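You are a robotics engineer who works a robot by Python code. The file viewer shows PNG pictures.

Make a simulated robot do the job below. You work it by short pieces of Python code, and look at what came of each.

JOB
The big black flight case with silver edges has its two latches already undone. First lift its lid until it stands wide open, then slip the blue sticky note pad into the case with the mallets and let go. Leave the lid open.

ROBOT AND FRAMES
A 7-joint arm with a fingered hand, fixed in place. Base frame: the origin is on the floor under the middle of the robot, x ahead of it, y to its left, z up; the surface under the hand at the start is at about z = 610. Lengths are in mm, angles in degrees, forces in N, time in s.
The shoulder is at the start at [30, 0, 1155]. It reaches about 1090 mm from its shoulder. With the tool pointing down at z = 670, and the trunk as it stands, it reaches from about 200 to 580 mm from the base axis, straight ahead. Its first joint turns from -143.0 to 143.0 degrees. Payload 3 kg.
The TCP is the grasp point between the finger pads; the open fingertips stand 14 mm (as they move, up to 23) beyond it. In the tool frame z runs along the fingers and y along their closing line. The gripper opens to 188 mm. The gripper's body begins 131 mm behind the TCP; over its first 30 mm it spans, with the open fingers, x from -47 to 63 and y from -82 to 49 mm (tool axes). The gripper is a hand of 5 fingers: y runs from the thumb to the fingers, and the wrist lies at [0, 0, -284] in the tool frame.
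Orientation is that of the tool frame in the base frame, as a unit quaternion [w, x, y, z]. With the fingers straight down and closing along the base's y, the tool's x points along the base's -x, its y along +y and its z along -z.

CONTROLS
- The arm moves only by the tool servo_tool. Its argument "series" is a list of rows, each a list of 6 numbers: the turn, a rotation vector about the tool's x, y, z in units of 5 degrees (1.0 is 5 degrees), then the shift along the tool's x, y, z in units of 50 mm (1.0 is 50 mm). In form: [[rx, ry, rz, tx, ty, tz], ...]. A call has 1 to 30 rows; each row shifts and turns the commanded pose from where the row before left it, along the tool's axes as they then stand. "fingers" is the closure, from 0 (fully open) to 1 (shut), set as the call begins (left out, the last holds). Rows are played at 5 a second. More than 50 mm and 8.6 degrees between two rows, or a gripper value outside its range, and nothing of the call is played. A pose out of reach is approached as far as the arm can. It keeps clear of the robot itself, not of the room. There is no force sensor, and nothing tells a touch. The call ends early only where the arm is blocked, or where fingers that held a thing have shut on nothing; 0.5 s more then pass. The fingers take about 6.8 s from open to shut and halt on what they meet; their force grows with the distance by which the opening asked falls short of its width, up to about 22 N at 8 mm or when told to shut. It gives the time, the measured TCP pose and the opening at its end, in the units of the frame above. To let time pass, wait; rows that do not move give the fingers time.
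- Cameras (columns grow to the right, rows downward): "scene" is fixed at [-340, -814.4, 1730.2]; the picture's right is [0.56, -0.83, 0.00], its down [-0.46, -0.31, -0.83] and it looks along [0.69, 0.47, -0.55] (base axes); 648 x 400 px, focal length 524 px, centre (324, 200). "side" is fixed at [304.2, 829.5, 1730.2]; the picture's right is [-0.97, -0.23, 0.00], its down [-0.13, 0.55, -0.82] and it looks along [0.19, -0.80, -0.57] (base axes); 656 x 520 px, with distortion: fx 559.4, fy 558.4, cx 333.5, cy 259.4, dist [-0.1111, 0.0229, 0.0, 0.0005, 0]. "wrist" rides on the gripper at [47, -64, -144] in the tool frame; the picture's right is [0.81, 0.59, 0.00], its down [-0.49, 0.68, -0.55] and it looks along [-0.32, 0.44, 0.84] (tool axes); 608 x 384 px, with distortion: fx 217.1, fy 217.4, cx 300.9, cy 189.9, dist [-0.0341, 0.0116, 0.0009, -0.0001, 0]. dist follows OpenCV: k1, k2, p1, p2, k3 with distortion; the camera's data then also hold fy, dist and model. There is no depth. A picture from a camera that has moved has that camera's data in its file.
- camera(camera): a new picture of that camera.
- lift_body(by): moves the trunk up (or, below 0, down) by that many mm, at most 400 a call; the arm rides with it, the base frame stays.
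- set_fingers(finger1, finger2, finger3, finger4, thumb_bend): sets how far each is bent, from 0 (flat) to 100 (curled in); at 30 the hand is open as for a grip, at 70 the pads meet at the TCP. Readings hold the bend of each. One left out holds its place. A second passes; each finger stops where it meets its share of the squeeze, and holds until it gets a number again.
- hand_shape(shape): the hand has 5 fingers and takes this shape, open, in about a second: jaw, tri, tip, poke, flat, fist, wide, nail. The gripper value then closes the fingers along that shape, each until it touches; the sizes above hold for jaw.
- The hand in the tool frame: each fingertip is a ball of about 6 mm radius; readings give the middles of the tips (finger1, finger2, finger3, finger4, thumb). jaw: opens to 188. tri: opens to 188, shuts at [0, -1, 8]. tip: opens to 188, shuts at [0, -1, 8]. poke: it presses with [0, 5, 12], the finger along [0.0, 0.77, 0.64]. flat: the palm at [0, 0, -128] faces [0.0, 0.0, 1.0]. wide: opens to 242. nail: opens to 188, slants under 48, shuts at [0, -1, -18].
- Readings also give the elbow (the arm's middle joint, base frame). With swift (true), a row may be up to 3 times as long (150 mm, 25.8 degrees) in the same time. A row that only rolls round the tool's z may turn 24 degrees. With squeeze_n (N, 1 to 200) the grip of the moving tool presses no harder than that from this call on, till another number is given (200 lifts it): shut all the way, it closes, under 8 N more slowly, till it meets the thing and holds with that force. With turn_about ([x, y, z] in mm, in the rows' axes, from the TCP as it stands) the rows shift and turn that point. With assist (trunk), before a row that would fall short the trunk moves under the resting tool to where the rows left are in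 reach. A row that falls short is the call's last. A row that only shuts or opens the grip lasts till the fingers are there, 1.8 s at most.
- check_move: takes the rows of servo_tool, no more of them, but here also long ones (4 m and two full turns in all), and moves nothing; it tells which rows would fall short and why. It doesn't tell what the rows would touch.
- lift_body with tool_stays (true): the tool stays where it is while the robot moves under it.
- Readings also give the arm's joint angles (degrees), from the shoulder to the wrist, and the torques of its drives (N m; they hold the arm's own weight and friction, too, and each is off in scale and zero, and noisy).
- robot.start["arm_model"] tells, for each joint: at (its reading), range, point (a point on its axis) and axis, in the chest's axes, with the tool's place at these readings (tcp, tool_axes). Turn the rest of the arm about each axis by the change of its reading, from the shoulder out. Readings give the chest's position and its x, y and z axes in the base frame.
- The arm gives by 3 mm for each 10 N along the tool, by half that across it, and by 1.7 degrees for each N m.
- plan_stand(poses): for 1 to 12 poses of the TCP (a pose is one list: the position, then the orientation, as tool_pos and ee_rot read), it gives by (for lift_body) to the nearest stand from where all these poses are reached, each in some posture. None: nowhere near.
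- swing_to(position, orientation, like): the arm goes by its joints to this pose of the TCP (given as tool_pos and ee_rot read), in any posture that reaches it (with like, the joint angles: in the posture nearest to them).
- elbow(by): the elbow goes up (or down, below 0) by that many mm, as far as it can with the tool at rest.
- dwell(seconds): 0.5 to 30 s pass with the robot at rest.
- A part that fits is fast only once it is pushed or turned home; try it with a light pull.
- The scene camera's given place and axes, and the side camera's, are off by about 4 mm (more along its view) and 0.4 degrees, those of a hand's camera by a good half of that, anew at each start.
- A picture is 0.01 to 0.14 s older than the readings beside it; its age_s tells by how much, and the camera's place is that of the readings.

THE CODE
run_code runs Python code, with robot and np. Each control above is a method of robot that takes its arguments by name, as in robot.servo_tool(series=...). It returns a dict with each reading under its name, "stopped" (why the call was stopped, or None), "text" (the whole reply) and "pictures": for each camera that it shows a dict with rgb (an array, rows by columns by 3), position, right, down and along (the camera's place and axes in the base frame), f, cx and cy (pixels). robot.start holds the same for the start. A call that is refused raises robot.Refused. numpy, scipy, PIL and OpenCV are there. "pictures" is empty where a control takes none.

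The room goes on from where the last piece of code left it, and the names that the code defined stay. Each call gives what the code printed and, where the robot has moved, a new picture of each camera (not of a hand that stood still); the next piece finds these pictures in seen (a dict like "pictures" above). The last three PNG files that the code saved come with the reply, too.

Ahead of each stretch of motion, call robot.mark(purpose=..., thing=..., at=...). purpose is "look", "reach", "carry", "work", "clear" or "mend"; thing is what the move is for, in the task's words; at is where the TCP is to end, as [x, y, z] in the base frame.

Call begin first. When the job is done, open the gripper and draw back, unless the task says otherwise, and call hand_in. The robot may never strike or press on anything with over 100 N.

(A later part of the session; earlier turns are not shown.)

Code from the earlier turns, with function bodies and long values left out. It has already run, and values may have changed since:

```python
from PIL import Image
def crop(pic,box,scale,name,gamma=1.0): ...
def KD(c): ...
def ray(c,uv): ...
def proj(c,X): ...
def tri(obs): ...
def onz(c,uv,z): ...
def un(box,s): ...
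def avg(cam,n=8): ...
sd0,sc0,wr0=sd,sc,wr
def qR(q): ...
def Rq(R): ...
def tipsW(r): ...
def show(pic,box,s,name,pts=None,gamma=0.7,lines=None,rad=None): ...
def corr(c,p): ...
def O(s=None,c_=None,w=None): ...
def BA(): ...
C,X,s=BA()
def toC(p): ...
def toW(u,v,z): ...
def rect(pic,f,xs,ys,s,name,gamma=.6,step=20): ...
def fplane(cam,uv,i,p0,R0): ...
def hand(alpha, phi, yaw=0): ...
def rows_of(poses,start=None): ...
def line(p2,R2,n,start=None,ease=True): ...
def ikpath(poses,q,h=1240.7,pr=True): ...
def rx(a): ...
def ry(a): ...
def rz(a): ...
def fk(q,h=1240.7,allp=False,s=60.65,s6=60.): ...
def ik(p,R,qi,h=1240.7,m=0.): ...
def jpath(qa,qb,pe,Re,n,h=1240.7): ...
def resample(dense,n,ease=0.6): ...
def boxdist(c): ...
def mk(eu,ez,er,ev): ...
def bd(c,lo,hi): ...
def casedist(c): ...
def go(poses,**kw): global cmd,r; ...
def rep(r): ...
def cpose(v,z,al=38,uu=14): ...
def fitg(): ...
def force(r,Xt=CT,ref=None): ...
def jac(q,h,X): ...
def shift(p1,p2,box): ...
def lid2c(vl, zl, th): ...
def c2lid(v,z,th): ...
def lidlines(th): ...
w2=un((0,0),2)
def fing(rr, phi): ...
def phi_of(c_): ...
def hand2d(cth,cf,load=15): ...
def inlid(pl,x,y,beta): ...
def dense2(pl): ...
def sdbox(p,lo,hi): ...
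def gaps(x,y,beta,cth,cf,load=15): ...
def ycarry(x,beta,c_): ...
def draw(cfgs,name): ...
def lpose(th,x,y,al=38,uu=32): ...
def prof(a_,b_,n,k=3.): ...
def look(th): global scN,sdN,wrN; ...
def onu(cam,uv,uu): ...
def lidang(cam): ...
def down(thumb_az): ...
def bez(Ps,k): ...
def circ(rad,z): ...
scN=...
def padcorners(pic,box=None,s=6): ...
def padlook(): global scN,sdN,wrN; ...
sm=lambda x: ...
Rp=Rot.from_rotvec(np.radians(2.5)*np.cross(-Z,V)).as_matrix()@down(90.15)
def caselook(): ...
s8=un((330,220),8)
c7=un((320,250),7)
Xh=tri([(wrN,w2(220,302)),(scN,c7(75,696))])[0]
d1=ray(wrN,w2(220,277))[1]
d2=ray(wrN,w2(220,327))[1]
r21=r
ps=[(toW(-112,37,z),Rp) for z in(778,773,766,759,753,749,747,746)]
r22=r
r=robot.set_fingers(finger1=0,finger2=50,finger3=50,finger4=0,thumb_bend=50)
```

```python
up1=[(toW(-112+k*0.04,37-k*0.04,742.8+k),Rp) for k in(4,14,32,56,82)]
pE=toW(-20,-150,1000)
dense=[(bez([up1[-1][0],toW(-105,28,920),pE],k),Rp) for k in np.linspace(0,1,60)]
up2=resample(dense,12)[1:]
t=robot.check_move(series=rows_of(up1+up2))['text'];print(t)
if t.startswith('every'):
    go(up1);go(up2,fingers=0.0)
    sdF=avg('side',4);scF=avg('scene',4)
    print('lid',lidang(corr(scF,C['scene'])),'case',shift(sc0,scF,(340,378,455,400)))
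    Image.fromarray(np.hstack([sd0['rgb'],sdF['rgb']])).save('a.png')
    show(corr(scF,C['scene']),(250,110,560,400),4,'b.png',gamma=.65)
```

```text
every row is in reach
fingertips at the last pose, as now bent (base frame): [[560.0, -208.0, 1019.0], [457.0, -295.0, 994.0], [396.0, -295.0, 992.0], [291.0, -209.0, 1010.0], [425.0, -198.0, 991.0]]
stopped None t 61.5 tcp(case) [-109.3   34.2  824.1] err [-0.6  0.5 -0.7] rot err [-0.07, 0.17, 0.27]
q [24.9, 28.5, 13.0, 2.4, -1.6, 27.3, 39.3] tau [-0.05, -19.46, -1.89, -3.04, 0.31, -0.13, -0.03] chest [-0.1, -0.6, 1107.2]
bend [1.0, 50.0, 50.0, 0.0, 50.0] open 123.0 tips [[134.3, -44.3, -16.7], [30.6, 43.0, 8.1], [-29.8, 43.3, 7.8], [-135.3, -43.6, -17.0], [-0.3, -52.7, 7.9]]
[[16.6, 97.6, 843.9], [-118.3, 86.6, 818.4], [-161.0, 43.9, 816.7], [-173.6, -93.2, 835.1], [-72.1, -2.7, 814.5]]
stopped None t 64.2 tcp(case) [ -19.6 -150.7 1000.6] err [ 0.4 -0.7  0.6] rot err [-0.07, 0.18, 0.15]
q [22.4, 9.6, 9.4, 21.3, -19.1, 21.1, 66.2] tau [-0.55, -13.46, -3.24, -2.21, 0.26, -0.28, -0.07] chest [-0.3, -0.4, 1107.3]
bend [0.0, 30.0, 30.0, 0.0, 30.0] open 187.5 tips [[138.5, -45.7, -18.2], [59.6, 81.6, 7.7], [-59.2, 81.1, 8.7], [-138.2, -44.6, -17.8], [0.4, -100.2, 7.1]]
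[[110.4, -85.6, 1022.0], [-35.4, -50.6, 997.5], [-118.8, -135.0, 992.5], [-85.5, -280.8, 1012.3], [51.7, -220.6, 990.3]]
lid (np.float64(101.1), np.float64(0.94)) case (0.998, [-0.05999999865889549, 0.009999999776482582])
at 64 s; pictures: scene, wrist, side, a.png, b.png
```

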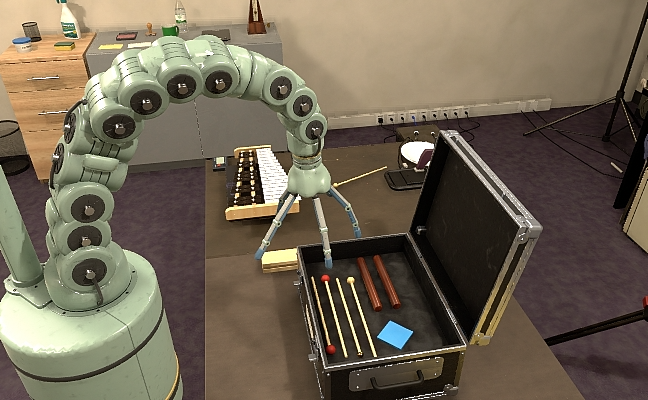

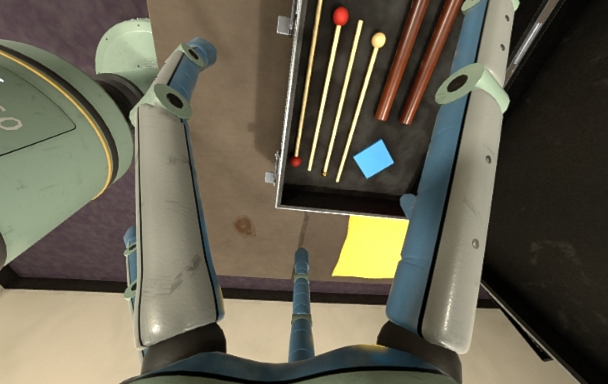

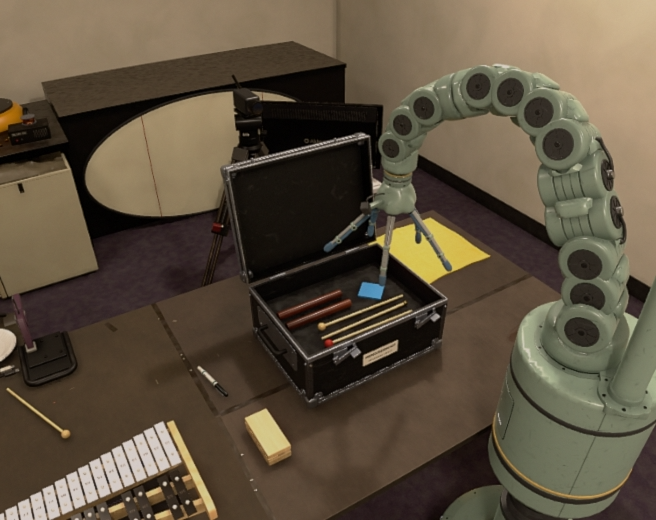

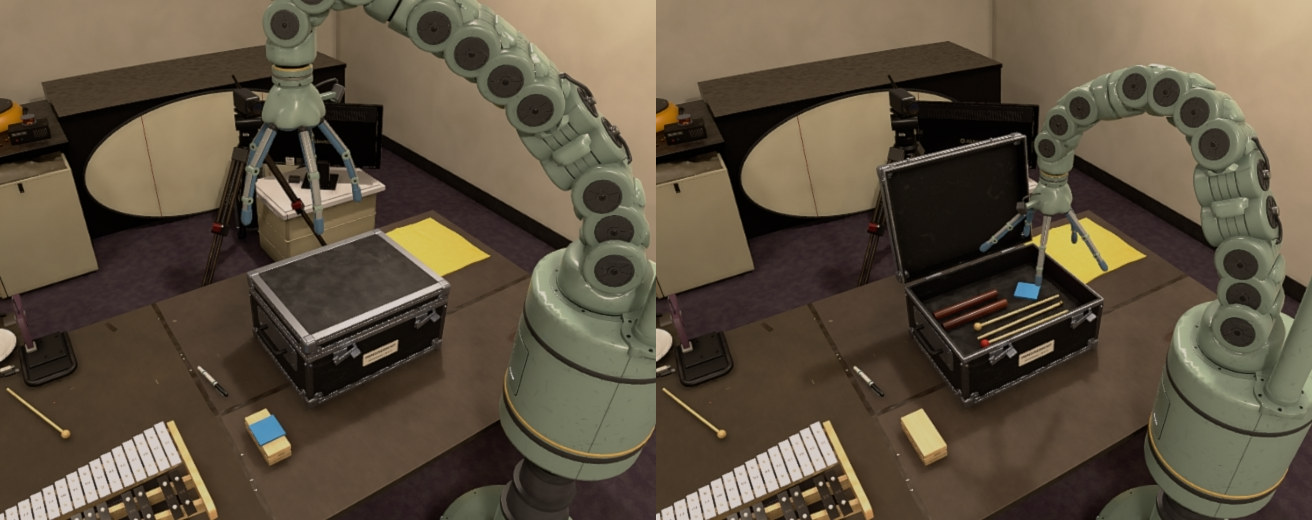

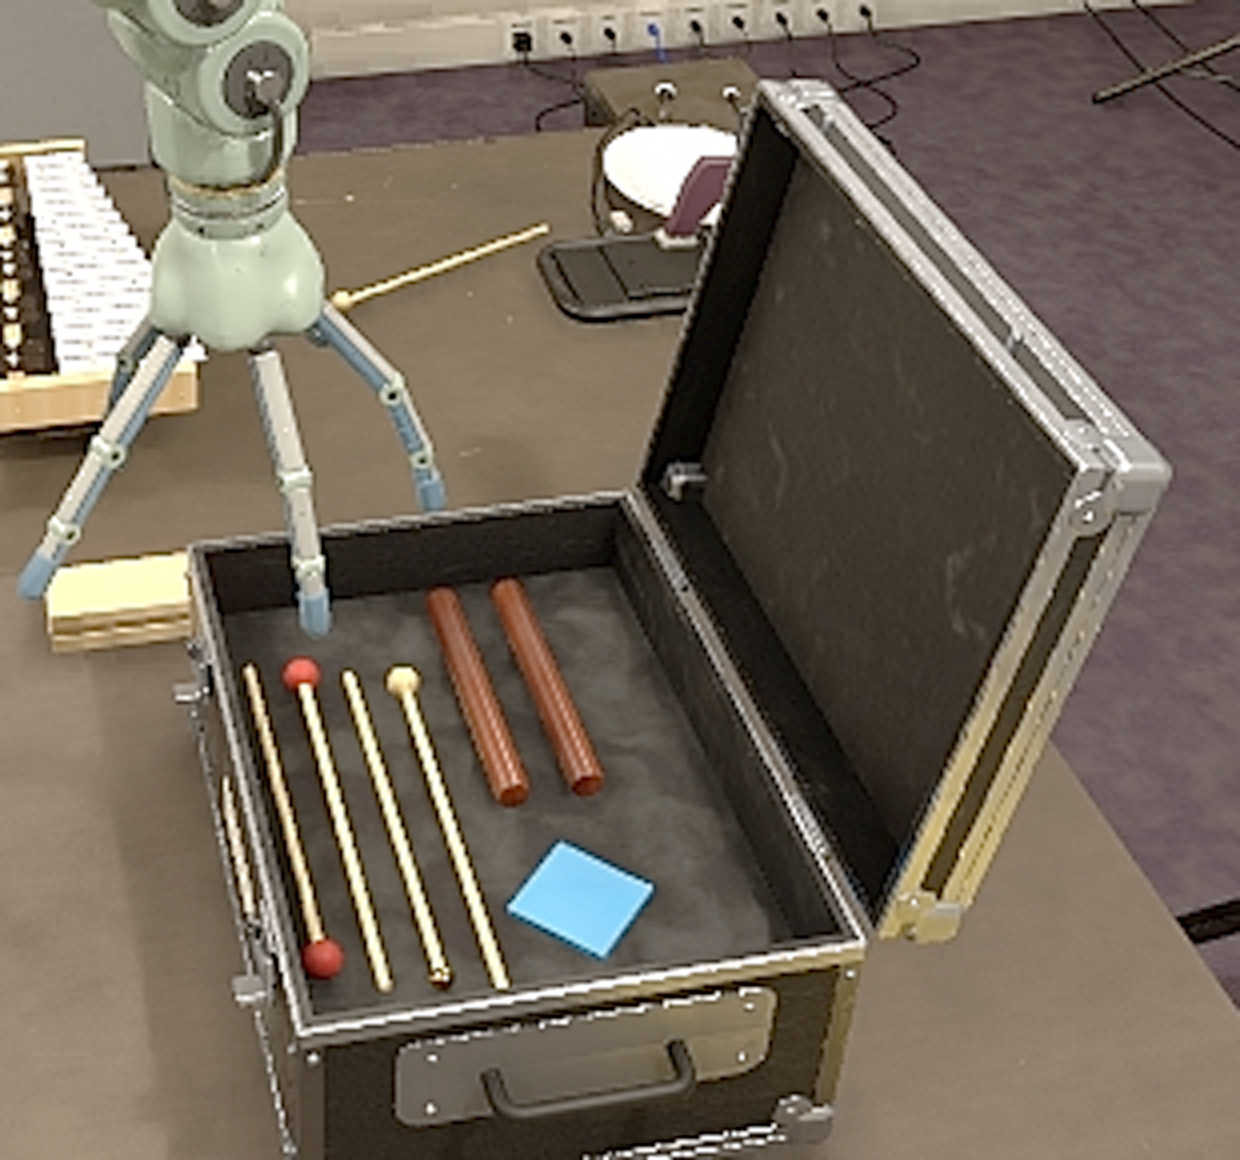

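Request:
hand_in()

```text
Handed in.
```

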